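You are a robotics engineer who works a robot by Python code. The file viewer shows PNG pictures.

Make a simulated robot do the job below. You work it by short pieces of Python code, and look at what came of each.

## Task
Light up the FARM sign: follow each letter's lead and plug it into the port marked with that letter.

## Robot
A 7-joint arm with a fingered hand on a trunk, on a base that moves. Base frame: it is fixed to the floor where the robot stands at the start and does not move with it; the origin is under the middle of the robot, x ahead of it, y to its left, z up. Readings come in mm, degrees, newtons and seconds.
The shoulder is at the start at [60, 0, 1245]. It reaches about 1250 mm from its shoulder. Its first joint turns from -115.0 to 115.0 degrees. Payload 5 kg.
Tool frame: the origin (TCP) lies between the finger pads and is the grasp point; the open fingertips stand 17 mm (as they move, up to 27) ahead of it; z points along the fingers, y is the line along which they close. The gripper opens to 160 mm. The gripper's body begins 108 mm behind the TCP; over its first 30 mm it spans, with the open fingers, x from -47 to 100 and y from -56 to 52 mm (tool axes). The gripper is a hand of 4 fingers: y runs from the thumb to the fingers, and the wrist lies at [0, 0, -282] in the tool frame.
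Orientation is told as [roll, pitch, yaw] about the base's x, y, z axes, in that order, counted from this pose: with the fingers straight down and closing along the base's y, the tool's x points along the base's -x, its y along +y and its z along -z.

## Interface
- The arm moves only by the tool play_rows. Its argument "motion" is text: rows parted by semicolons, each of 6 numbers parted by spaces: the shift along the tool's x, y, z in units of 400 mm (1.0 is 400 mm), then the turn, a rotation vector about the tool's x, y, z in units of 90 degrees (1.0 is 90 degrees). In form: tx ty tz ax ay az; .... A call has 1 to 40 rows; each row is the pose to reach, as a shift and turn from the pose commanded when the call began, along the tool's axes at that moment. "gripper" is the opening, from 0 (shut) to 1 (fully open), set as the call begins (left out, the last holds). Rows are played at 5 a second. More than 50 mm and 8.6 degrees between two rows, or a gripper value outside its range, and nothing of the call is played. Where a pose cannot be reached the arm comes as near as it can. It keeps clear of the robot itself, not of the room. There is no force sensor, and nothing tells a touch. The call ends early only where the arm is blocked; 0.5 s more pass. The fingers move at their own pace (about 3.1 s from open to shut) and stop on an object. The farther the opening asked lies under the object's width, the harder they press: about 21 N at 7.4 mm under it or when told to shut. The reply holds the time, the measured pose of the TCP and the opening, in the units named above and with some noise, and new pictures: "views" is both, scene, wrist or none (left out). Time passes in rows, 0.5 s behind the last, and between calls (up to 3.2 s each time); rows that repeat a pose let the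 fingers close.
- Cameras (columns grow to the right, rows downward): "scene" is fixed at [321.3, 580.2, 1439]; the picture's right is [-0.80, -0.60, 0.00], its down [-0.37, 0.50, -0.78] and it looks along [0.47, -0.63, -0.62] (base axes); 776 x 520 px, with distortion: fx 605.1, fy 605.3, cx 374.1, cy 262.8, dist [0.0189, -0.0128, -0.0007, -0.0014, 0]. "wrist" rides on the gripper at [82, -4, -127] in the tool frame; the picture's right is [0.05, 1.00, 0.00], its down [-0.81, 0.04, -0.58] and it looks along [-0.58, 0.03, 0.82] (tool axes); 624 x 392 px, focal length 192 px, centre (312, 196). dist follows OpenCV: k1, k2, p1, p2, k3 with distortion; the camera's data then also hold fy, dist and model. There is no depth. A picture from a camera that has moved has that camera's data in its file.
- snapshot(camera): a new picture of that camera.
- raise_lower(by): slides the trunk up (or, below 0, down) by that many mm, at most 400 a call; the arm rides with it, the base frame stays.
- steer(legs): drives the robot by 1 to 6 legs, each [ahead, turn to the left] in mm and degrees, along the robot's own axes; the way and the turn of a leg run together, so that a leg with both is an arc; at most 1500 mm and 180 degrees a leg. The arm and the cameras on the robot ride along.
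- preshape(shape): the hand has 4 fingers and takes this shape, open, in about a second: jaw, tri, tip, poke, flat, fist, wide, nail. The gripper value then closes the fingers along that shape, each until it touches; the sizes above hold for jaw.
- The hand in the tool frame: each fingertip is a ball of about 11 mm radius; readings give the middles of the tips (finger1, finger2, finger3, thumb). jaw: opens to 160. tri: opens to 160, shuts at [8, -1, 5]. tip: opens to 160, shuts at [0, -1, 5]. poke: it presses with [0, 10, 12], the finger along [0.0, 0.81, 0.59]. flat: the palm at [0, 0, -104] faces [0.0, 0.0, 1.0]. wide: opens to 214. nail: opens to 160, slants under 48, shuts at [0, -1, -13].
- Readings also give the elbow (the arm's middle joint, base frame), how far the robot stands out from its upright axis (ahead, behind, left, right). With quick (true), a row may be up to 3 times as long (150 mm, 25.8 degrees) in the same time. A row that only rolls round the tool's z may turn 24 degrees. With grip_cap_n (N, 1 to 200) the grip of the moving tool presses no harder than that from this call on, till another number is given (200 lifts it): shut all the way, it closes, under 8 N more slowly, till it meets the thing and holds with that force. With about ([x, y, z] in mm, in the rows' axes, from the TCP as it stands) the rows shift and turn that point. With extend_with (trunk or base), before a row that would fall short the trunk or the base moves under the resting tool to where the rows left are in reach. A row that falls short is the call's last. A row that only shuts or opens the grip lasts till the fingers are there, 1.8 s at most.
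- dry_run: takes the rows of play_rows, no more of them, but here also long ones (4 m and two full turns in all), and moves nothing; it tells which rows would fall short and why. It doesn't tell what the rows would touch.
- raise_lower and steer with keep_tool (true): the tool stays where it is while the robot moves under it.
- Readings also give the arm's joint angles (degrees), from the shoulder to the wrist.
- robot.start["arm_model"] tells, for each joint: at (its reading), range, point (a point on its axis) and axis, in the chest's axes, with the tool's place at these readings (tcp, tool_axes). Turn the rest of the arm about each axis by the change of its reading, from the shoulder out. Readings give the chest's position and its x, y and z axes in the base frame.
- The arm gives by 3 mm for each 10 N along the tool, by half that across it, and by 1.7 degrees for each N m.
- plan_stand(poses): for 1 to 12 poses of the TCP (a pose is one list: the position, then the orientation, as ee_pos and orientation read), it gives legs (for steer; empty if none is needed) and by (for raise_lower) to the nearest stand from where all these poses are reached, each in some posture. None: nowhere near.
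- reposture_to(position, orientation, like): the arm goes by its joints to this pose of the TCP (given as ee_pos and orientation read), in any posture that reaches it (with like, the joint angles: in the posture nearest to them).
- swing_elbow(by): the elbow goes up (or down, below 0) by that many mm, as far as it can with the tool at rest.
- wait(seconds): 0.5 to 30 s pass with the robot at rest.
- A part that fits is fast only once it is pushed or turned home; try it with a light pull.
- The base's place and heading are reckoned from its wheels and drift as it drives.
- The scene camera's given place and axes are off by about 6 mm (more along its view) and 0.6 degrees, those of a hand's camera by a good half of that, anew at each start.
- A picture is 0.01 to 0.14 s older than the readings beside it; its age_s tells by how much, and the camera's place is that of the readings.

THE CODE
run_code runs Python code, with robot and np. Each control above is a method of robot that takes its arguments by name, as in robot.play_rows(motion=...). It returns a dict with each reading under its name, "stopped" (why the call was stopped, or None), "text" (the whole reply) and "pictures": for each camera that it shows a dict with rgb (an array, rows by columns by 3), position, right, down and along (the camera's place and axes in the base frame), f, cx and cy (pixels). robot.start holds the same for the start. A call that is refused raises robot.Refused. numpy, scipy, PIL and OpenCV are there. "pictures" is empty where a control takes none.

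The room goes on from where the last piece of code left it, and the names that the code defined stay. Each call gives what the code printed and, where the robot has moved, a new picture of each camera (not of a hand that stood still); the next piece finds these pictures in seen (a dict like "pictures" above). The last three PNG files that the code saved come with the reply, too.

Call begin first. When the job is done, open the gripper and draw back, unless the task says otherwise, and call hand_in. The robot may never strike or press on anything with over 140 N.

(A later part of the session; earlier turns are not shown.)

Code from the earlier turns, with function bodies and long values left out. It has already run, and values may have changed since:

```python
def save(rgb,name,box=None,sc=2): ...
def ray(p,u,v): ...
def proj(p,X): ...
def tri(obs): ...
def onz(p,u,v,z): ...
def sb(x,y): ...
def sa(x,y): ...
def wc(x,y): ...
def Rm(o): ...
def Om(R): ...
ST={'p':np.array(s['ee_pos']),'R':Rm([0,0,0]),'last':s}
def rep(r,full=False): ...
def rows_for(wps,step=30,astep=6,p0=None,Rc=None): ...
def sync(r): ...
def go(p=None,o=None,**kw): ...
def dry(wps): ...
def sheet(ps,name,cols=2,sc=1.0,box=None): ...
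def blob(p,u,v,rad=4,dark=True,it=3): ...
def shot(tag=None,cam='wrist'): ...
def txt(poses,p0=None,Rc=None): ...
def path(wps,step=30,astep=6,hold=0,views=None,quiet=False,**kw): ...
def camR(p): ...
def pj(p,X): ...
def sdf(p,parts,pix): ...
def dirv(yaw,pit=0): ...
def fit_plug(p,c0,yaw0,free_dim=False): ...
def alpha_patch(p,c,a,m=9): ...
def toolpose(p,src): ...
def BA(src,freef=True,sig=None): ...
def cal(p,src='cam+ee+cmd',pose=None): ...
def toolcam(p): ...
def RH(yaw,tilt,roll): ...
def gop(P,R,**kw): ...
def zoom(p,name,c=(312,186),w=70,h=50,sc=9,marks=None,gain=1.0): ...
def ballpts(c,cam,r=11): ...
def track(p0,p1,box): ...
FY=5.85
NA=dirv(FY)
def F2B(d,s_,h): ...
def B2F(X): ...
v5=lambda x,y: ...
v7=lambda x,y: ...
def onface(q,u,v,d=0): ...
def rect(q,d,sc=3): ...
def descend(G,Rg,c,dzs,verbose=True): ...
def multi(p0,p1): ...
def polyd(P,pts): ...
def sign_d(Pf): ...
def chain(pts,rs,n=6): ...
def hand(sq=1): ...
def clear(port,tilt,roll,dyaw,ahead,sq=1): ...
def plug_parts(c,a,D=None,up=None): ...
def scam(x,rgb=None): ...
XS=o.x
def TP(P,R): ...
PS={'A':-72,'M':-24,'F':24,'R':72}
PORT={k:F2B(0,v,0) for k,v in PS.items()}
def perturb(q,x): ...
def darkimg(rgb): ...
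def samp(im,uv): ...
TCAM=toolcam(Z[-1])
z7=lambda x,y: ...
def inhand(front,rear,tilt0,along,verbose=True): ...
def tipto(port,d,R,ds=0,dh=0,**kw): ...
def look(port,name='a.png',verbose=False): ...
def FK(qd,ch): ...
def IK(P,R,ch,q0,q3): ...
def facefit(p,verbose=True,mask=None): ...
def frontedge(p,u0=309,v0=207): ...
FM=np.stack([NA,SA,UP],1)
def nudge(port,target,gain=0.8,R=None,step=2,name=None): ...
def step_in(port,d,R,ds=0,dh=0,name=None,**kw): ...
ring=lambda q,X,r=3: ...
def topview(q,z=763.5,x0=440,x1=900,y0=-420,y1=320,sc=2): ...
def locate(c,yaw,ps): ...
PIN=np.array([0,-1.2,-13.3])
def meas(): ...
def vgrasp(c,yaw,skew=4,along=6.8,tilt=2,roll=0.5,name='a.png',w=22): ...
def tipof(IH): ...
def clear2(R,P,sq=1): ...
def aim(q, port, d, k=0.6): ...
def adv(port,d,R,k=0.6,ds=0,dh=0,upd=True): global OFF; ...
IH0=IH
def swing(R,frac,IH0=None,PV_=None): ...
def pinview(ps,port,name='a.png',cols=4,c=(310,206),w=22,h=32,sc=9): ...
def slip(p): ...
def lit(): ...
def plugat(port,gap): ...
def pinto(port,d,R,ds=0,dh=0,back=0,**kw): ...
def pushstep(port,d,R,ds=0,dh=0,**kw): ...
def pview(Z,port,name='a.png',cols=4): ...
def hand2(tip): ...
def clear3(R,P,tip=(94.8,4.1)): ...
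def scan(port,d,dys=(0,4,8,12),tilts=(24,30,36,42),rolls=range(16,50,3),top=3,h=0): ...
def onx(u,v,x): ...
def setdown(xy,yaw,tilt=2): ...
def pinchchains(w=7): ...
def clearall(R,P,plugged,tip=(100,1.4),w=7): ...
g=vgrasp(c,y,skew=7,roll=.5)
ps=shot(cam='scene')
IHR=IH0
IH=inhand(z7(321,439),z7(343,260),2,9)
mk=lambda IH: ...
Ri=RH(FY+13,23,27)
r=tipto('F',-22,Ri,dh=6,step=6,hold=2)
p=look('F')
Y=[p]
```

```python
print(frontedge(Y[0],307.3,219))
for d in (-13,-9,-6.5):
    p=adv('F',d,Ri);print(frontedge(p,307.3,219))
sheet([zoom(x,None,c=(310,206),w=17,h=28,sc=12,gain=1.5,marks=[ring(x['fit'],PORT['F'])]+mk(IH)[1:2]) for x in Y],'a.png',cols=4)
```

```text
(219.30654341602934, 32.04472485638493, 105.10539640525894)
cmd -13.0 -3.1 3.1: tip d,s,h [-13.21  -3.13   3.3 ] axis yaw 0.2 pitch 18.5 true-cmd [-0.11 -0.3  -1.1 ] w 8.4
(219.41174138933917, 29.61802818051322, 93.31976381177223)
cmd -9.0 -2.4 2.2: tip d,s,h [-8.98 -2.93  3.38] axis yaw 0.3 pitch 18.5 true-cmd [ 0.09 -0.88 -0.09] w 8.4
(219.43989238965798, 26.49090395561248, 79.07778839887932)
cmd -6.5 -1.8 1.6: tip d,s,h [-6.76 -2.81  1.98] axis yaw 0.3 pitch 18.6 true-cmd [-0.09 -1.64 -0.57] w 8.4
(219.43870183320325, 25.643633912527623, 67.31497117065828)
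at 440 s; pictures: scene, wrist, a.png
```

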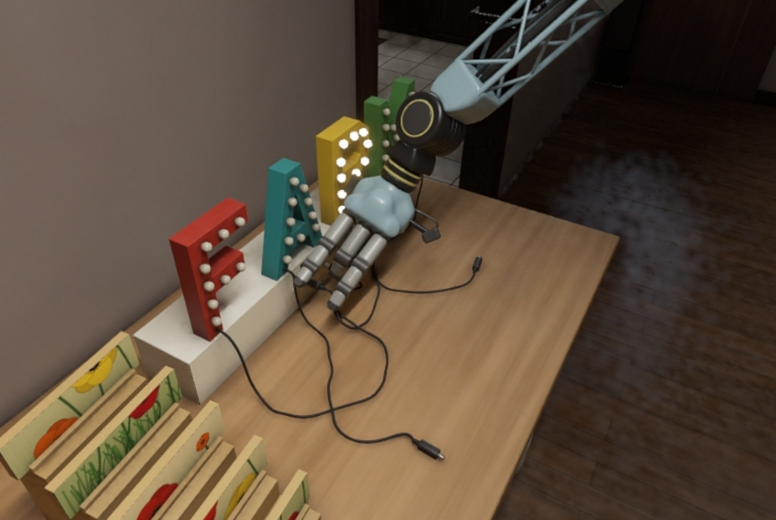

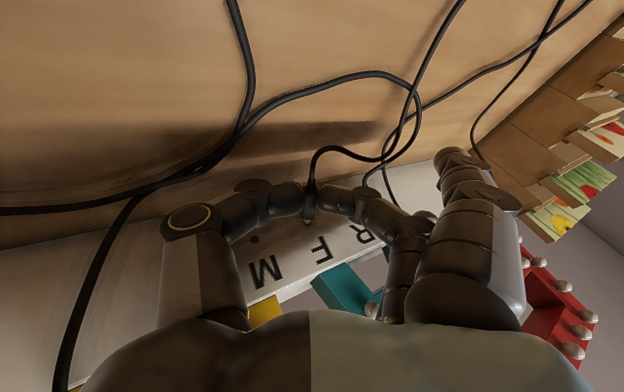

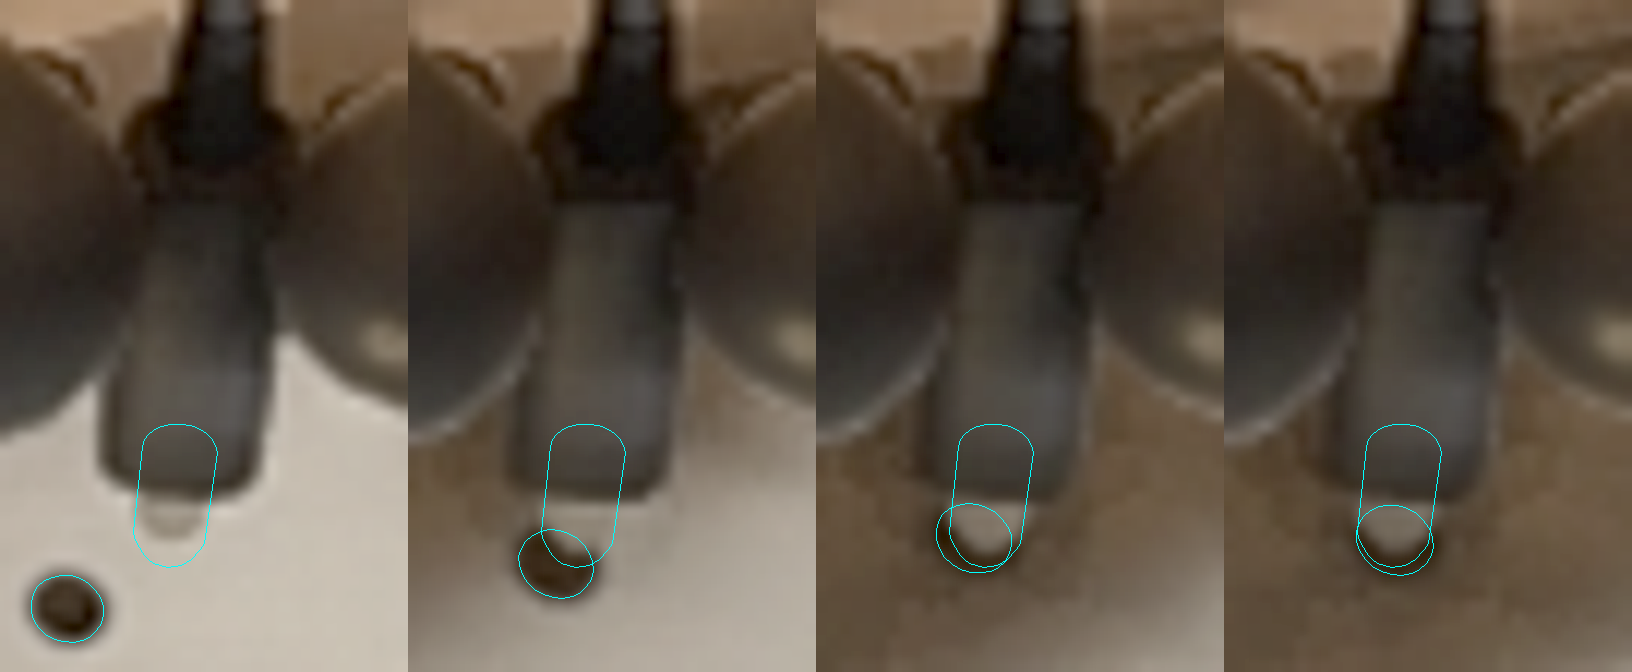

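```python
ref=Y[-1]
for d in (-5,-3.2,-2,-.8):
    p=adv('F',d,Ri,ds=-.15,dh=.3);print('   slip',slip(p),frontedge(p,307.3,219)[0].round(2))
sheet([zoom(x,None,c=(310,206),w=17,h=28,sc=12,gain=1.8,marks=[ring(x['fit'],PORT['F'])]) for x in Y[-4:]],'a.png',cols=4)
```

```text
cmd -5.0 -1.5 1.5: tip d,s,h [-4.61 -1.22  2.47] axis yaw 0.3 pitch 18.6 true-cmd [ 0.41 -0.55  0.03] w 8.4
   slip [-0.   -0.37] 219.43
cmd -3.2 -1.0 1.1: tip d,s,h [-3.53 -1.2   0.9 ] axis yaw 0.3 pitch 18.6 true-cmd [-0.19 -1.04 -0.91] w 8.4
   slip [-0.04  0.03] 219.41
cmd -2.0 -0.7 0.8: tip d,s,h [-2.81 -0.83  0.66] axis yaw 0.3 pitch 18.6 true-cmd [-0.71 -1.22 -0.78] w 8.4
   slip [-0.    0.02] 219.42
cmd -0.8 -0.4 0.5: tip d,s,h [-1.7   0.07  0.85] axis yaw 0.3 pitch 18.6 true-cmd [-0.98 -0.9  -0.26] w 8.4
   slip [ 0.3  -0.19] 219.46
at 442 s; pictures: scene, wrist, a.png
```

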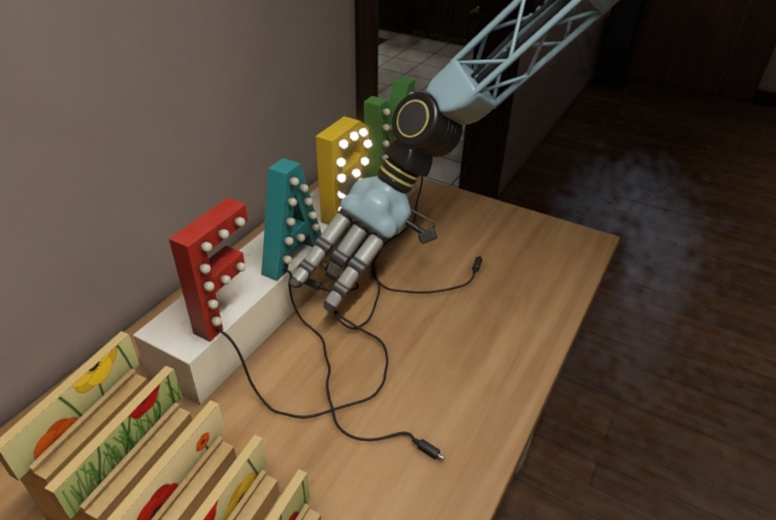

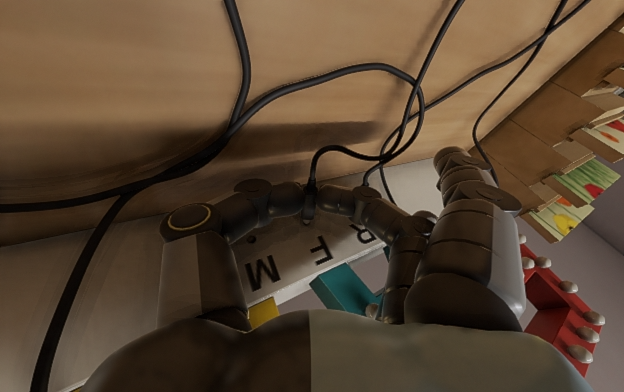

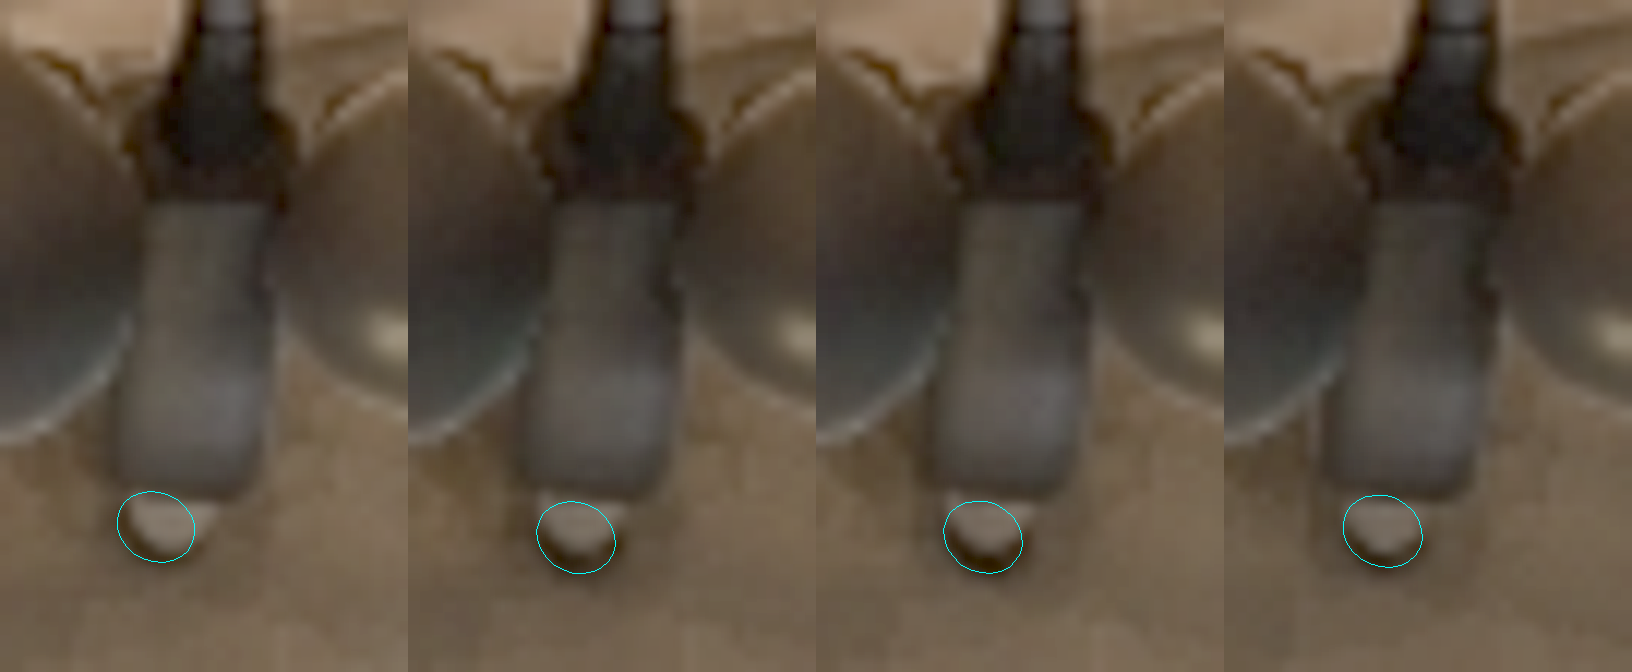

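```python
for d in (.4,1.6):
    p=adv('F',d,Ri,ds=-.5,dh=.3,upd=False);print('   slip',slip(p),frontedge(p,307.3,219)[0].round(2),((p['ee']-p['cp'])@FM).round(1))
sheet([zoom(x,None,c=(310,206),w=17,h=28,sc=12,gain=1.8,marks=[ring(x['fit'],PORT['F'])]) for x in Y[-4:]],'a.png',cols=4)
```

```text
cmd 0.4 -0.5 0.3: tip d,s,h [-0.85  0.89  0.31] axis yaw 0.3 pitch 18.6 true-cmd [-1.63  0.03 -0.63] w 8.4
   slip [ 0.39 -0.13] 219.81 [-2.5  1.1  0.4]
cmd 1.6 -0.5 0.3: tip d,s,h [0.21 0.04 0.28] axis yaw 0.3 pitch 18.6 true-cmd [-1.69 -0.84 -0.66] w 8.4
   slip [ 0.04 -0.24] 219.48 [-2.2  0.9  0.1]
at 443 s; pictures: scene, wrist, a.png
```

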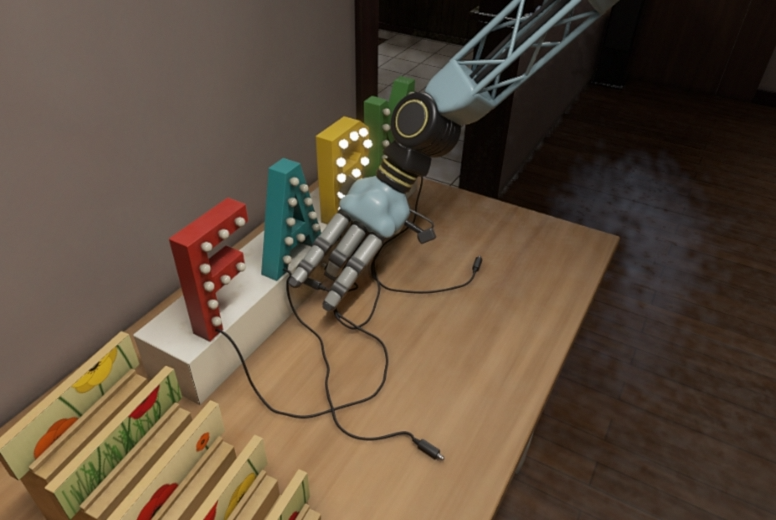

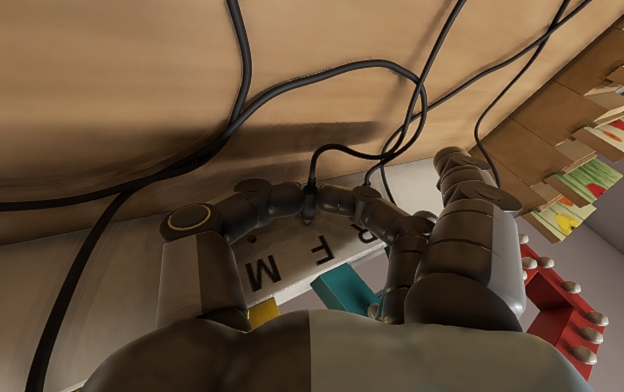

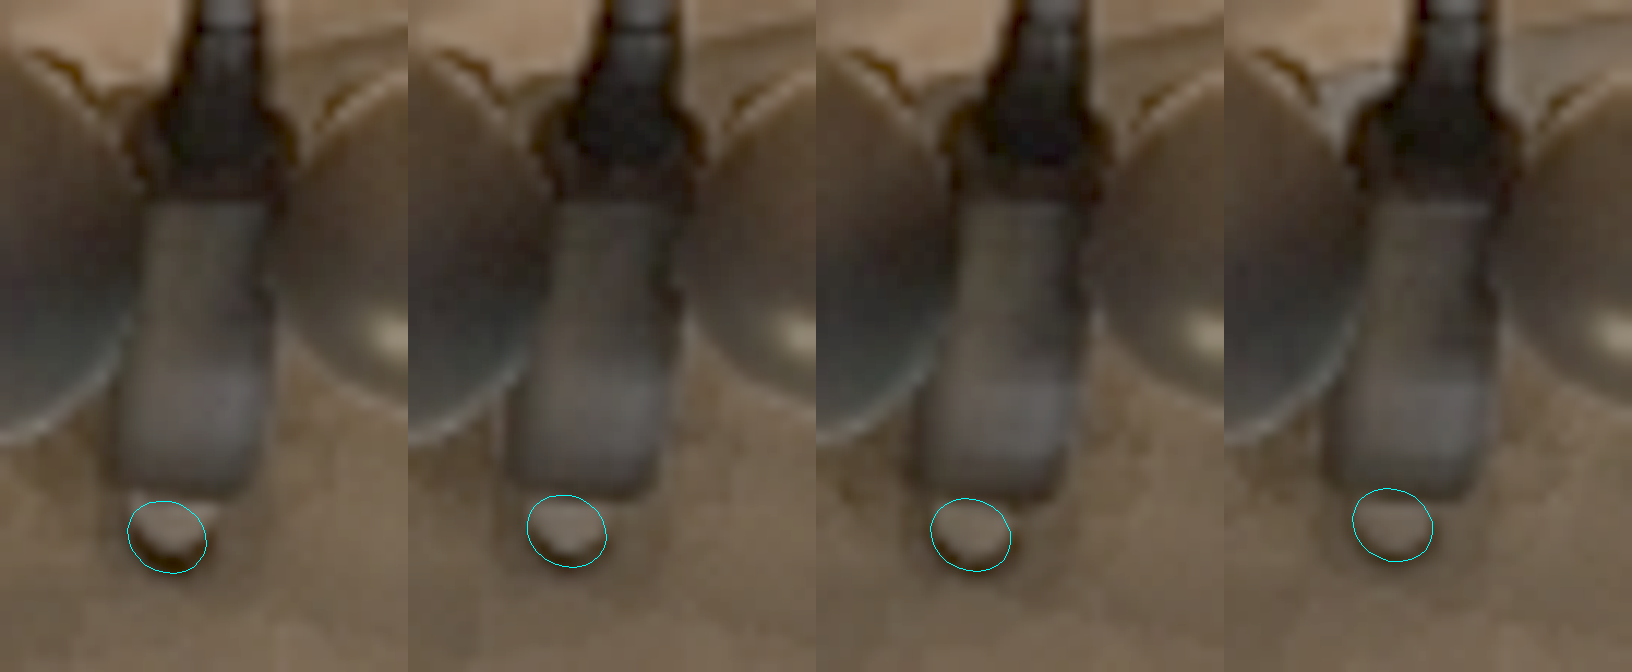

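```python
IH0=IH;PV=IH0[0]-9*IH0[1]+2*IH0[2]
def swingstep(port,fr,d,R,**kw):
    global IH
    IH=swing(R,fr);p=adv(port,d,R,upd=False,**kw);p['IH']=IH
    print('   slip',slip(p),'lag',((p['ee']-p['cp'])@FM).round(1),clearall(p['fit']['R'],p['fit']['t'],PLUGGED,p['tips'][2,1:]))
PLUGGED='R'
for fr,d in ((.15,1.7),(.33,1.9),(.5,2.2)):
    swingstep('F',fr,d,Ri,ds=-.3,dh=.3)
pinview(Y[-4:],'F')
```

```text
cmd 1.7 -0.3 0.3: tip d,s,h [ 1.   -0.07 -0.38] axis yaw 0.4 pitch 15.9 true-cmd [-0.96 -1.13 -1.36] w 8.4
   slip [ 0.05 -0.54] lag [-0.8 -0.4 -1.4] [ 8.4 12.   8.9 11.   8.6]
cmd 1.9 -0.3 0.3: tip d,s,h [ 1.36  0.54 -0.79] axis yaw 0.5 pitch 12.6 true-cmd [-0.88 -0.54 -1.76] w 8.4
   slip [ 0.32 -0.01] lag [-0.9  0.4 -2.4] [ 8.5 11.9  8.9 12.3  9.1]
cmd 2.2 -0.3 0.3: tip d,s,h [ 1.75  0.19 -0.8 ] axis yaw 0.4 pitch 9.5 true-cmd [-0.76 -0.85 -1.77] w 8.4
   slip [0.62 0.47] lag [-0.2 -0.3 -3. ] [ 8.1 11.8  9.9 14.  10.4]
at 445 s; pictures: scene, wrist, a.png
```

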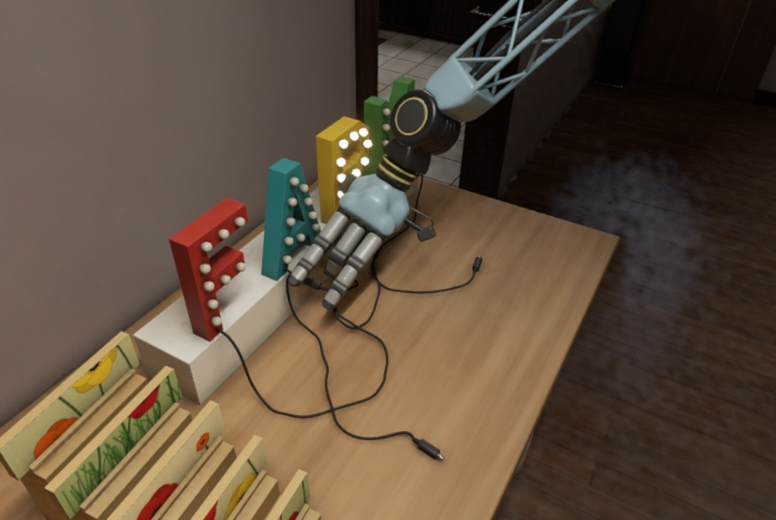

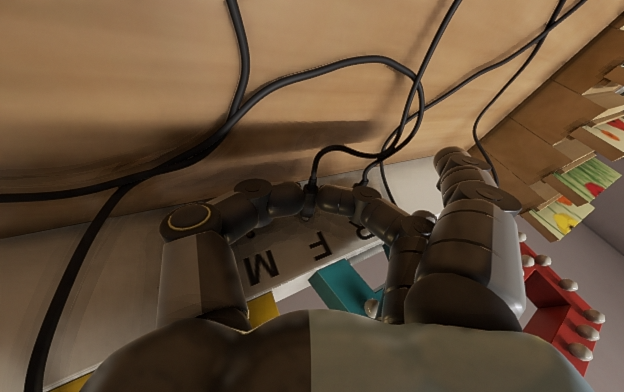

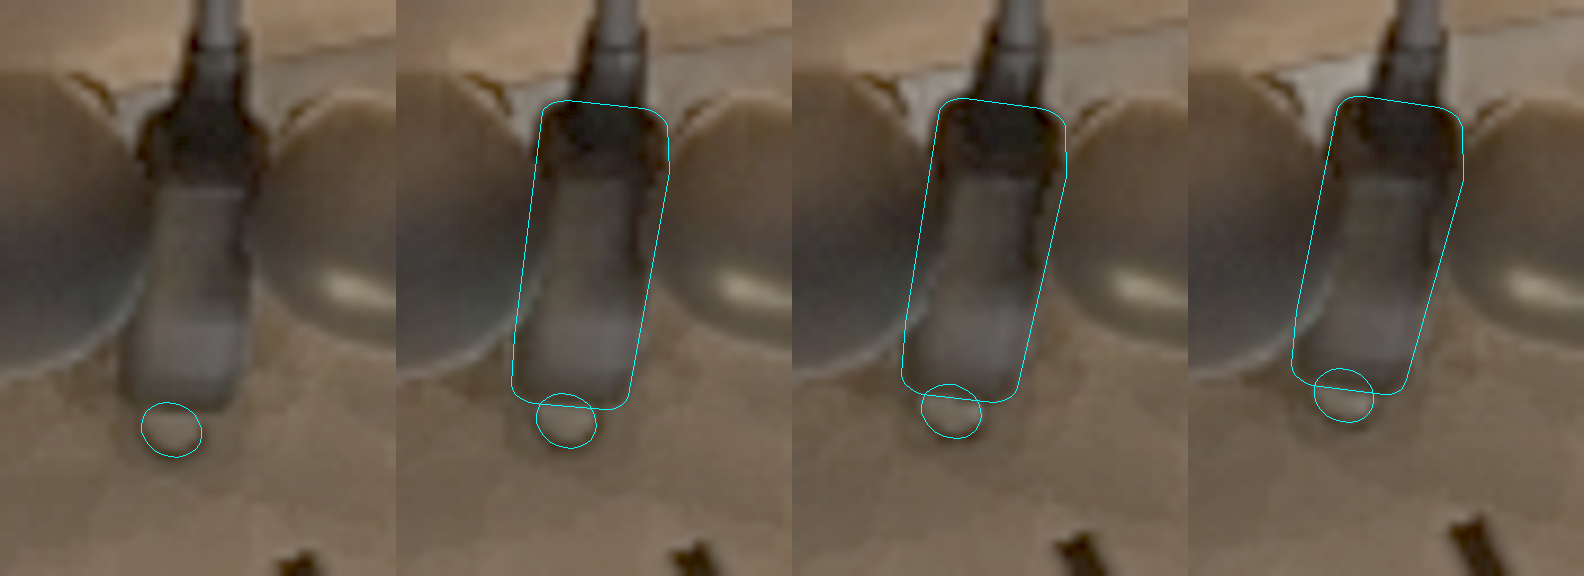

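```python
for fr,d in ((.7,2.9),(.87,3.6),(1,4.4)):
    swingstep('F',fr,d,Ri,ds=-.3,dh=.5)
pinview(Y[-4:],'F');print(lit())
```

```text
cmd 2.9 -0.3 0.5: tip d,s,h [ 1.59  0.87 -0.53] axis yaw 0.5 pitch 5.8 true-cmd [-1.7  -0.29 -1.7 ] w 8.4
   slip [1.45 0.42] lag [-0.9 -0.6 -1.4] [ 8.1 12.  10.7 16.2 11.6]
cmd 3.6 -0.3 0.5: tip d,s,h [ 2.45  0.28 -0.71] axis yaw 0.6 pitch 2.7 true-cmd [-1.5  -0.93 -1.88] w 8.3
   slip [ 1.78 -0.05] lag [-0.8  0.7 -2.1] [ 7.8 11.   9.6 17.8 13.1]
cmd 4.4 -0.3 0.5: tip d,s,h [ 2.79  0.76 -0.17] axis yaw 0.6 pitch 0.3 true-cmd [-2.01 -0.5  -1.36] w 8.3
   slip [ 3.11 -1.  ] lag [-2.9  0.2 -1.3] [ 8.1 10.6  8.4 19.6 14. ]
{'F': [183, 179, 171], 'A': [168, 153], 'R': [252, 251, 252], 'M': [133, 97]}
at 446 s; pictures: scene, wrist, a.png
```

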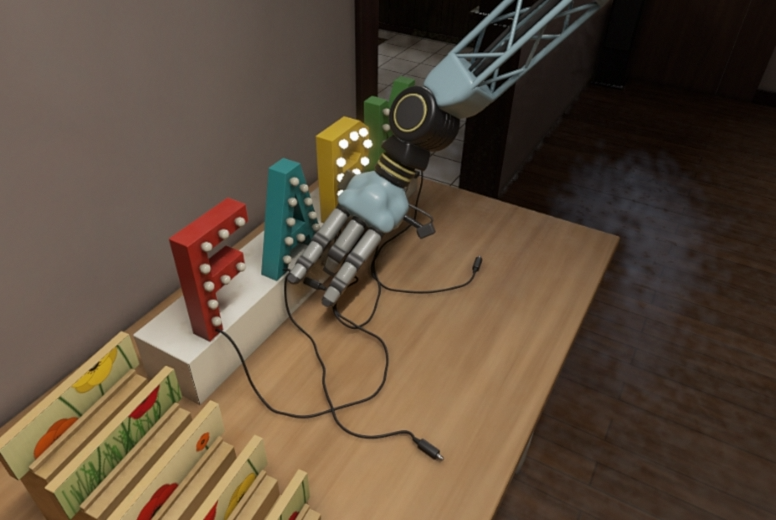

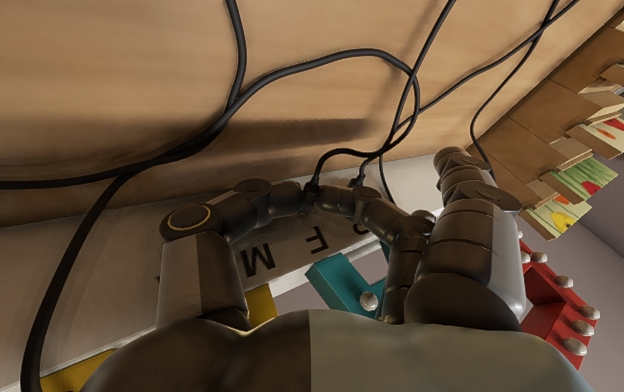

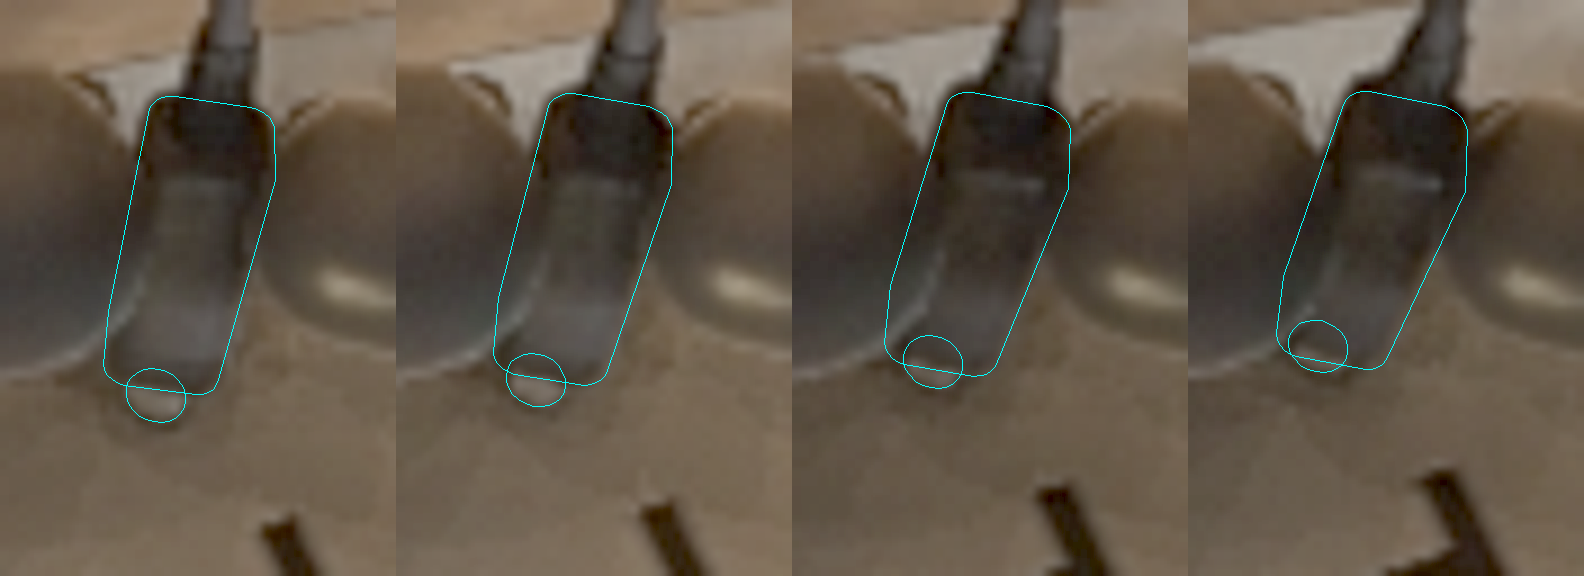

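```python
r=go(grip_cap_n=9,gripper=0,hold=4);print(r['fingertips'])
ref=shot()
for d in (5.6,6.8):
    swingstep('F',1,d,Ri,ds=-.5,dh=.5)
pinview(Y[-4:],'F');print(lit())
```

```text
t 447.9 pos [823.1, 8.9, 797.0] ori [28.5, -20.9, 8.9] w 5.7 stopped None
[[29.6, 95.4, 4.2], [0.0, 10.7, -11.9], [-29.9, 100.0, 2.0], [-0.7, -18.3, -14.7]]
cmd 5.6 -0.5 0.5: tip d,s,h [ 3.46 -0.32  0.58] axis yaw 0.6 pitch 0.4 true-cmd [-2.44 -1.42 -0.62] w 5.7
   slip [ 0.04 -0.07] lag [-3.1 -0.9 -0.7] [ 5.8 10.   8.8 20.  15.4]
cmd 6.8 -0.5 0.5: tip d,s,h [ 4.42 -0.8   0.12] axis yaw 0.8 pitch 0.5 true-cmd [-2.62 -2.02 -1.15] w 5.6
   slip [-0.23 -0.05] lag [-3.1 -1.7 -0.7] [ 4.7  9.   7.9 19.6 15.5]
{'F': [183, 179, 171], 'A': [168, 153], 'R': [252, 252, 252], 'M': [131, 77]}
at 449 s; pictures: scene, wrist, a.png
```

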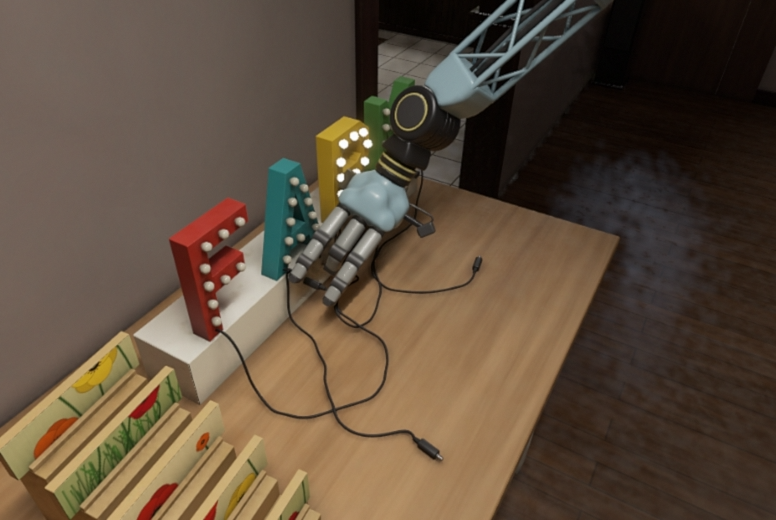

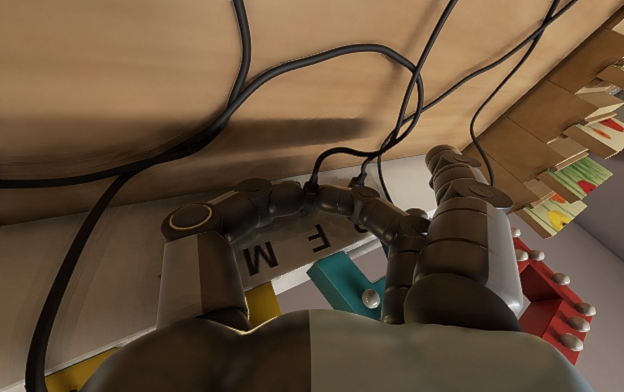

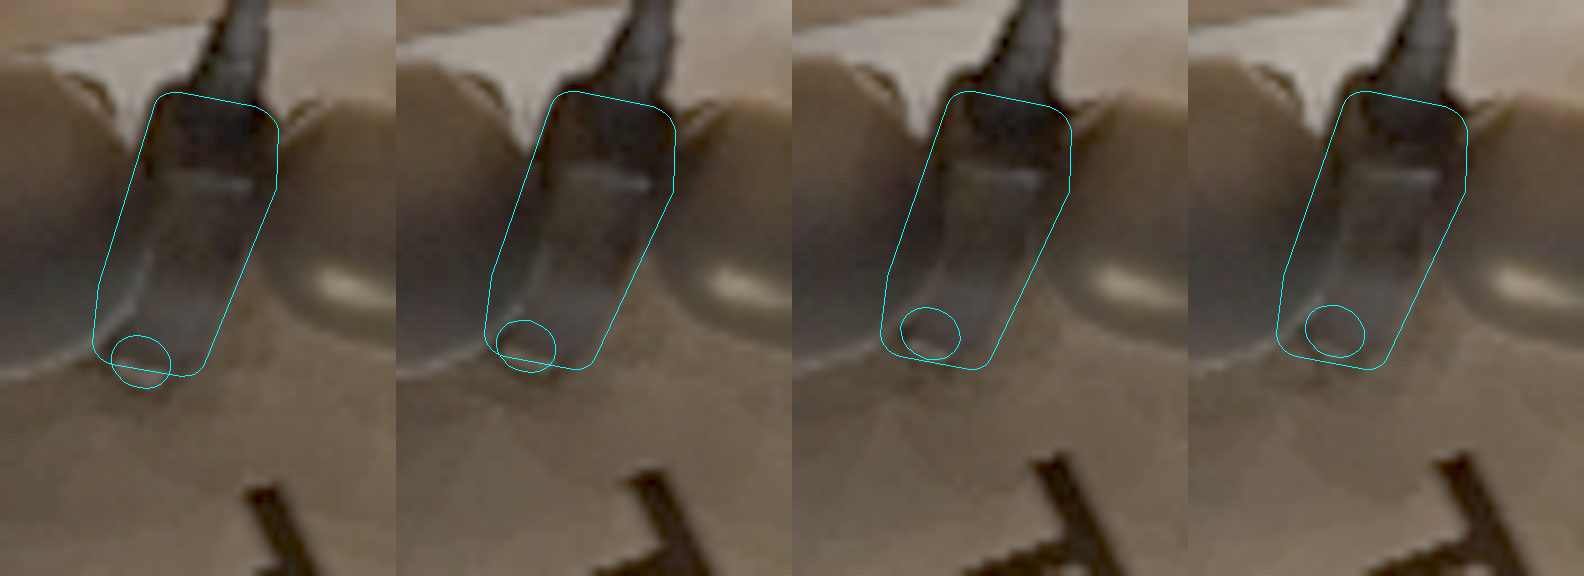

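```python
for d in (8,9.2,10.4):
    swingstep('F',1,d,Ri,ds=-.1,dh=.5);L=lit();print(L['F'])
    p=Y[-1]
    if L['F'][0]>240 or abs(slip(p)[1])>1.5 or clearall(p['fit']['R'],p['fit']['t'],PLUGGED,p['tips'][2,1:]).min()<1.5: break
pinview(Y[-4:],'F')
```

```text
cmd 8.0 -0.1 0.5: tip d,s,h [ 5.25 -0.7   0.14] axis yaw 0.8 pitch 0.4 true-cmd [-2.98 -2.36 -1.05] w 5.6
   slip [-0.16 -0.09] lag [-4.  -2.  -0.4] [ 3.2  7.9  7.1 19.7 15.5]
[183, 179, 171]
cmd 9.2 -0.1 0.5: tip d,s,h [ 6.09 -0.91  0.17] axis yaw 0.8 pitch 0.4 true-cmd [-3.31 -2.62 -1.04] w 5.6
   slip [-0.22 -0.38] lag [-5.  -1.9 -1.2] [ 2.4  7.1  6.4 19.6 15.7]
[183, 179, 171]
cmd 10.4 -0.1 0.5: tip d,s,h [ 6.26 -0.94  0.13] axis yaw 0.8 pitch 0.5 true-cmd [-4.33 -2.73 -1.09] w 5.6
   slip [-0.22 -0.36] lag [-5.9 -1.8 -1.2] [ 2.3  7.1  6.2 19.5 15.7]
[183, 179, 171]
at 450 s; pictures: scene, wrist, a.png
```

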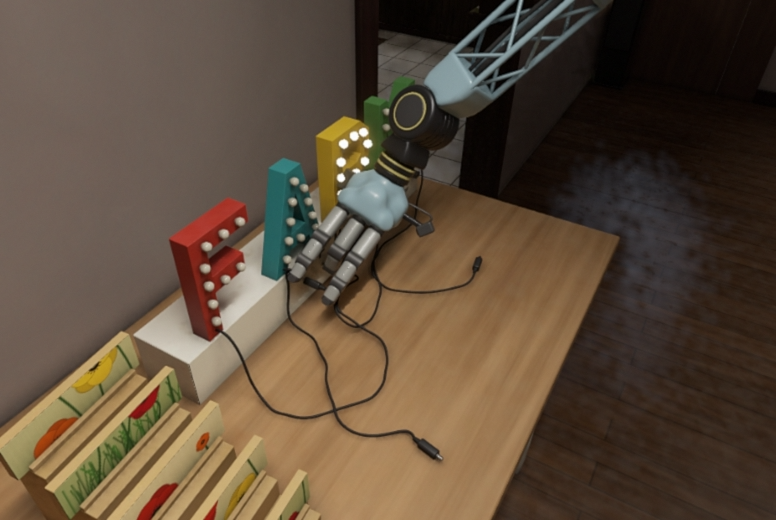

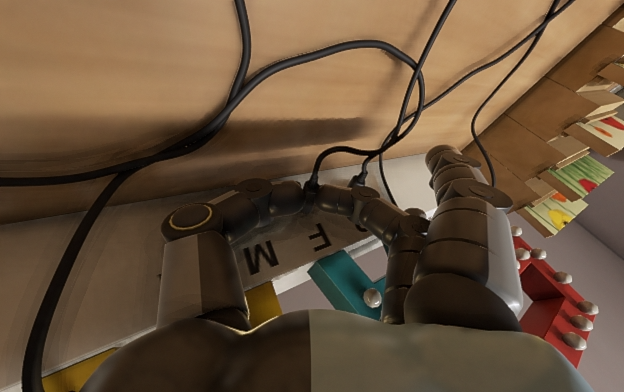

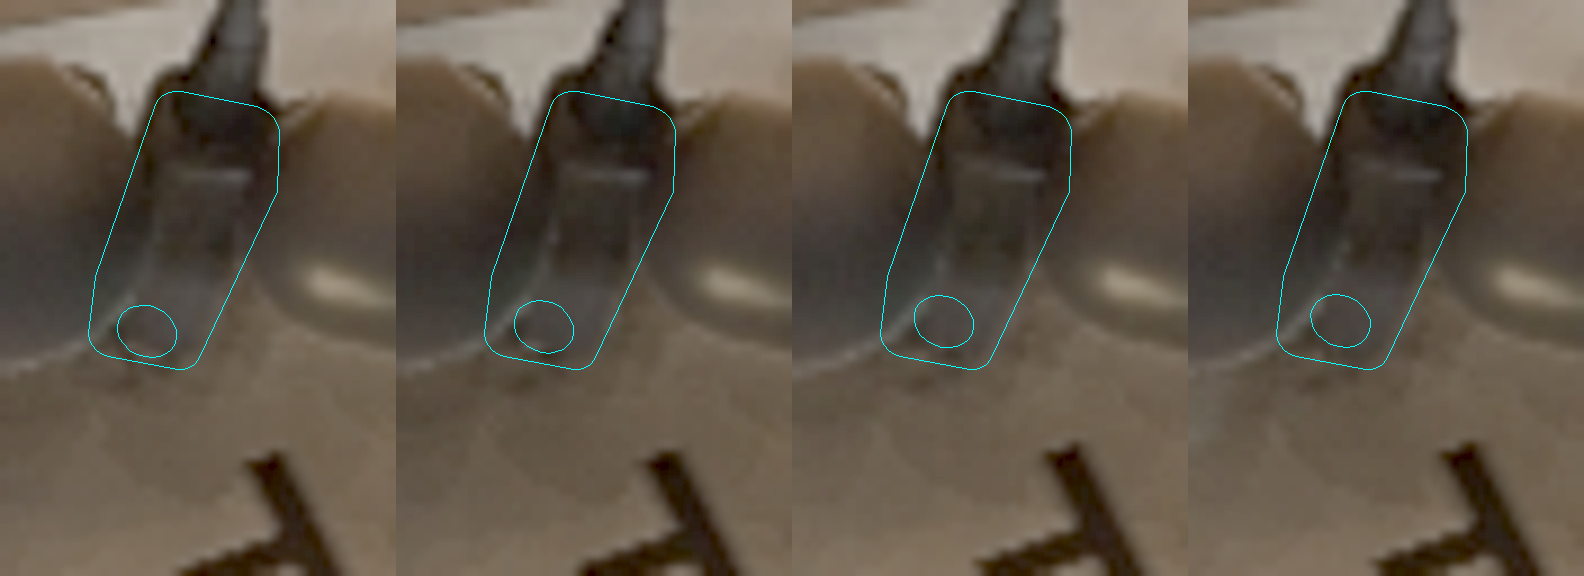

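```python
r=tipto('F',6,Ri,ds=-.5,dh=.3,step=2,hold=1)
r=go(gripper=22/160,hold=5);p=shot();p['fit']=facefit(p)
sheet([zoom(p,None,c=(312,200),w=50,h=35,sc=7,gain=1.8,marks=m) for m in (None,[pj(p['fit'],P) for P in plug_parts(PORT['F']-NA*13.25,NA,up=-Ri[:,2])[:1]])],'a.png')
def scan2(port,d,plugged,dys=(4,6,8,10,12),tilts=(30,36,42,48,54),rolls=range(14,46,2),h=0,top=2):
    for dy in dys:
        L=[]
        for tilt in tilts:
            for roll in rolls:
                R=RH(FY+dy,tilt,roll);P=F2B(d,PS[port],h)-R@PIN
                c=np.min([clearall(R,P,plugged,t,w) for t,w in (((94.8,4.1),5),((109,-3),5),((125,-15),24))],0)
                cam=B2F(P+np.array([[100,-25,-105],[100,20,-105],[100,-25,-140]])@R.T)[:,2].min()+41
                L.append((min(c.min(),cam-12),tilt,roll,c,round(cam)))
        L.sort(key=lambda x:-x[0])
        print(port,dy,[(round(a,1),b,c,list(d_),e) for a,b,c,d_,e in L[:top]])
scan2('F',-31,'R')
```

```text
t 451.1 pos [825.4, 8.4, 796.6] ori [28.8, -21.0, 8.9] w 5.5 stopped None
t 453.1 pos [826.8, 11.1, 796.8] ori [28.9, -20.3, 7.9] w 21.7 stopped None
facefit [ 0.51 -1.55  0.3  -0.   -0.02 -0.  ] n 2554 rms 0.054
F 4 [(0.3, 48, 38, [15.7, 0.3, 2.0, 3.6, 13.3], 16), (0.0, 48, 40, [18.0, 0.0, 1.1, 2.2, 14.4], 16)]
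F 6 [(2.4, 48, 38, [16.0, 2.4, 3.2, 3.6, 13.4], 16), (2.2, 48, 40, [18.3, 2.3, 2.7, 2.2, 14.5], 16)]
F 8 [(3.6, 48, 38, [16.7, 4.7, 4.1, 3.6, 13.5], 16), (2.8, 48, 26, [3.4, 6.2, 2.8, 12.2, 6.5], 19)]
F 10 [(5.6, 48, 26, [5.6, 9.2, 5.9, 12.2, 6.7], 19), (4.4, 48, 28, [7.3, 8.8, 4.4, 10.7, 7.9], 18)]
F 12 [(7.0, 42, 28, [7.0, 11.2, 7.3, 11.1, 8.4], 31), (6.9, 48, 26, [8.0, 12.2, 8.5, 12.2, 7.1], 19)]
at 453 s; pictures: scene, wrist, a.png
```

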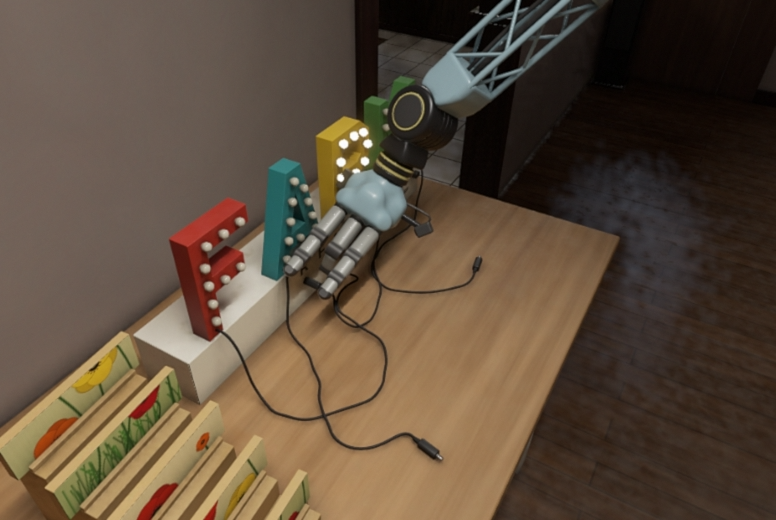

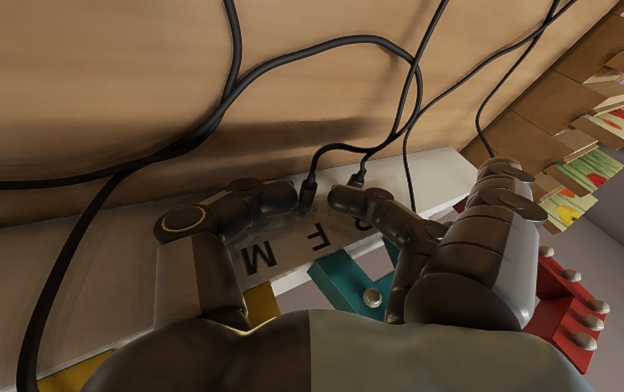

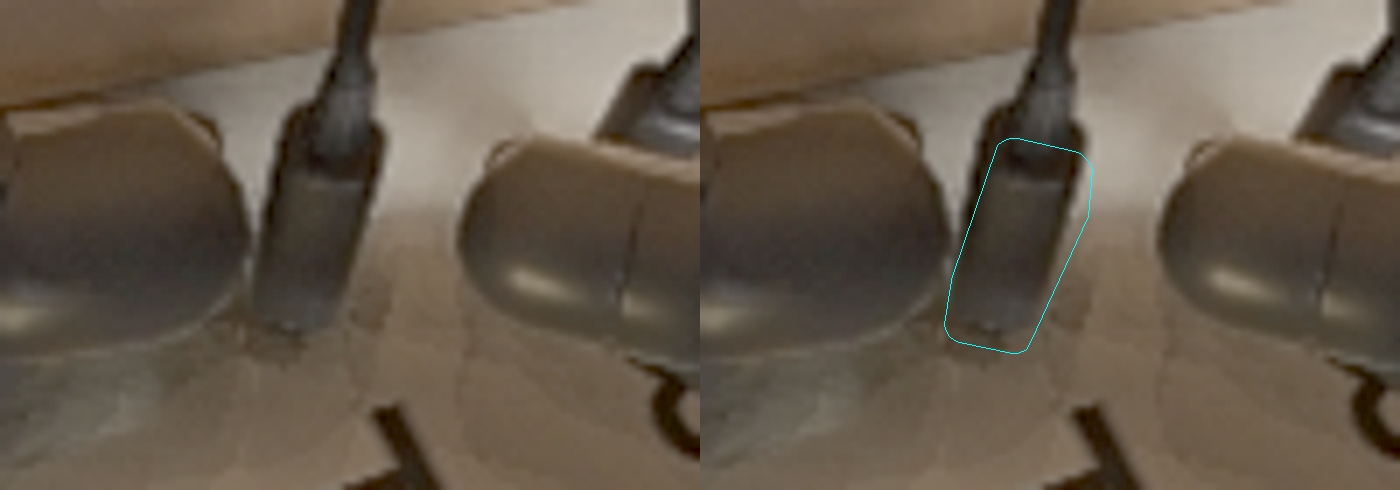

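```python
Rp=RH(FY+11,45,27);OFF=np.array([.4,-1.1,-.6])
r=go(ST['p']-6*Ri[:,2]-10*NA,Ri,step=4,gripper=26/160,quiet=True)
r=pinto('F',-38,Rp,back=12,step=6,astep=4,hold=1);p0=shot()
r=pinto('F',-38,Rp,ds=-.8,dh=-1.2,step=4,hold=1);p1=shot();print(r['joint angles'])
for x in (p0,p1):
    q=facefit(x);x['fit']=q;print(B2F(q['t']+q['R']@PIN))
sheet([zoom(x,None,c=(312,196),w=50,h=35,sc=7,gain=1.8,marks=[pj(x['fit'],P) for P in plug_parts(PORT['F']-NA*13.25,NA,up=-Ri[:,2])[:1]]) for x in (p0,p1)],'a.png')
```

```text
t 455.9 pos [810.5, 6.1, 804.4] ori [35.7, -38.9, -7.5] w 24.5 stopped None
t 457.2 pos [818.1, 10.1, 795.3] ori [36.0, -39.0, -7.5] w 24.5 stopped None
[51.0, 90.1, 48.1, 97.9, -25.3, -6.7, -120.7]
facefit [ 0.46 -1.25  0.46 -0.03  0.01 -0.01] n 2387 rms 0.033
[-45.72  19.27   9.53]
facefit [ 0.07 -0.71  0.4  -0.01  0.   -0.02] n 2699 rms 0.032
[-38.25  23.83   0.47]
at 457 s; pictures: scene, wrist, a.png
```

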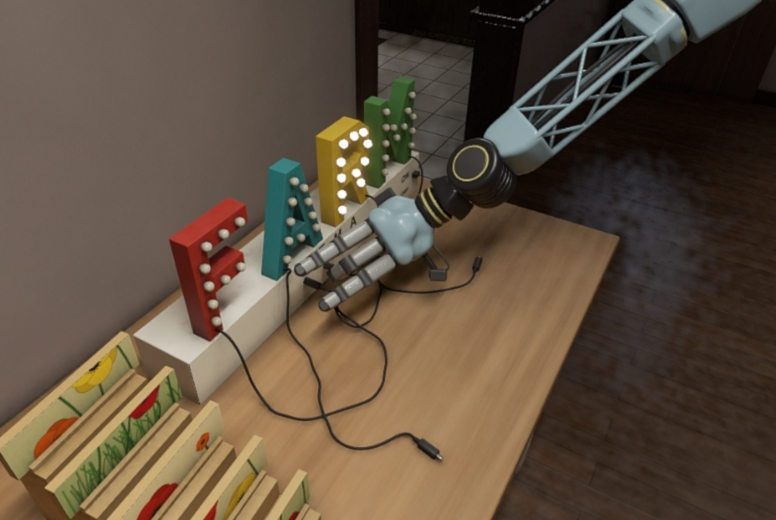

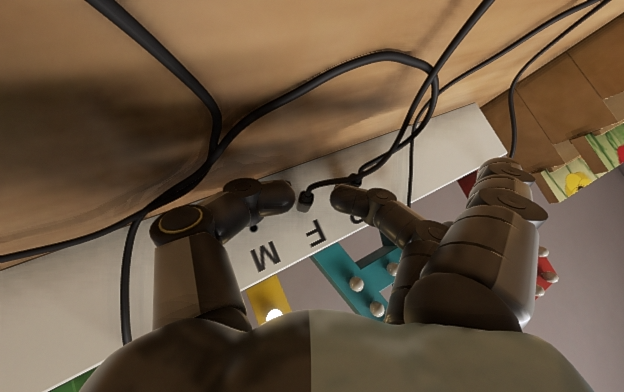

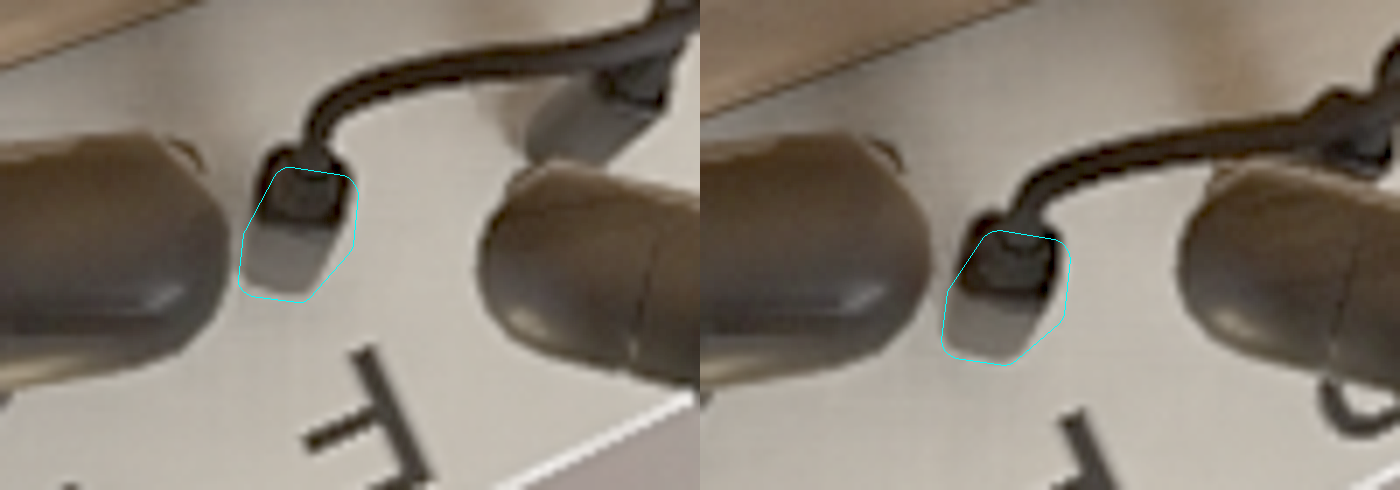

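```python
r=pinto('F',-37.5,Rp,ds=-.8,dh=-1.6,step=4,hold=1,quiet=True)
r=go(gripper=0,grip_cap_n=7,hold=10)
Z=[]
for d in (-36.5,-34.5,-32.5,-30.5):
    Z.append(pushstep('F',d,Rp,ds=-.6,dh=-1.2));x=Z[-1];print(clearall(x['fit']['R'],x['fit']['t'],'R',x['tips'][2,1:],5),(x['ori']-Om(Rp)).round(1))
    if lit()['F'][0]>240: break
pview(Z,'F')
```

```text
t 461.3 pos [818.0, 9.7, 794.9] ori [36.0, -39.0, -7.5] w 3.5 stopped None
cmd -36.5 pinch [-37.9  -0.8  -0.3] lag [-1.8  0.5 -0.4] fit-ee [ 0.7 -1.8  0.7] w 3.5 [0.4, 8.8, -12.0] [0.0, -19.3, -13.3] [-30.1, 95.1, 4.6] [183, 179, 171]
[11.8 16.9 12.3 13.9 11.5] [0.2 0.1 0.1]
cmd -34.5 pinch [-37.2  -0.5  -0.7] lag [-3.3  0.8 -0.9] fit-ee [ 0.8 -1.8  0.8] w 3.5 [0.4, 8.8, -12.0] [0.0, -19.3, -13.3] [-29.1, 95.0, 4.9] [183, 179, 171]
[10.7 16.  12.  13.5 10.8] [0.1 0.2 0.2]
cmd -32.5 pinch [-36.1  -0.5  -0.3] lag [-5.   0.1  0. ] fit-ee [ 1.7 -1.1  0.3] w 4.0 [0.4, 8.8, -12.0] [0.0, -19.3, -13.3] [-29.1, 95.0, 4.9] [183, 179, 171]
[ 9.8 14.8 10.9 13.9 10.8] [0.1 0.2 0.1]
cmd -30.5 pinch [-35.   -0.2  -1.3] lag [-4.4  1.1 -0.7] fit-ee [ 0.1 -1.8  0. ] w 4.6 [0.4, 8.8, -12.0] [0.3, -18.1, -14.0] [-29.1, 95.0, 4.9] [184, 179, 172]
[ 8.7 13.9 10.8 12.9  9.6] [0.3 0.1 0.2]
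at 464 s; pictures: scene, wrist, a.png
```

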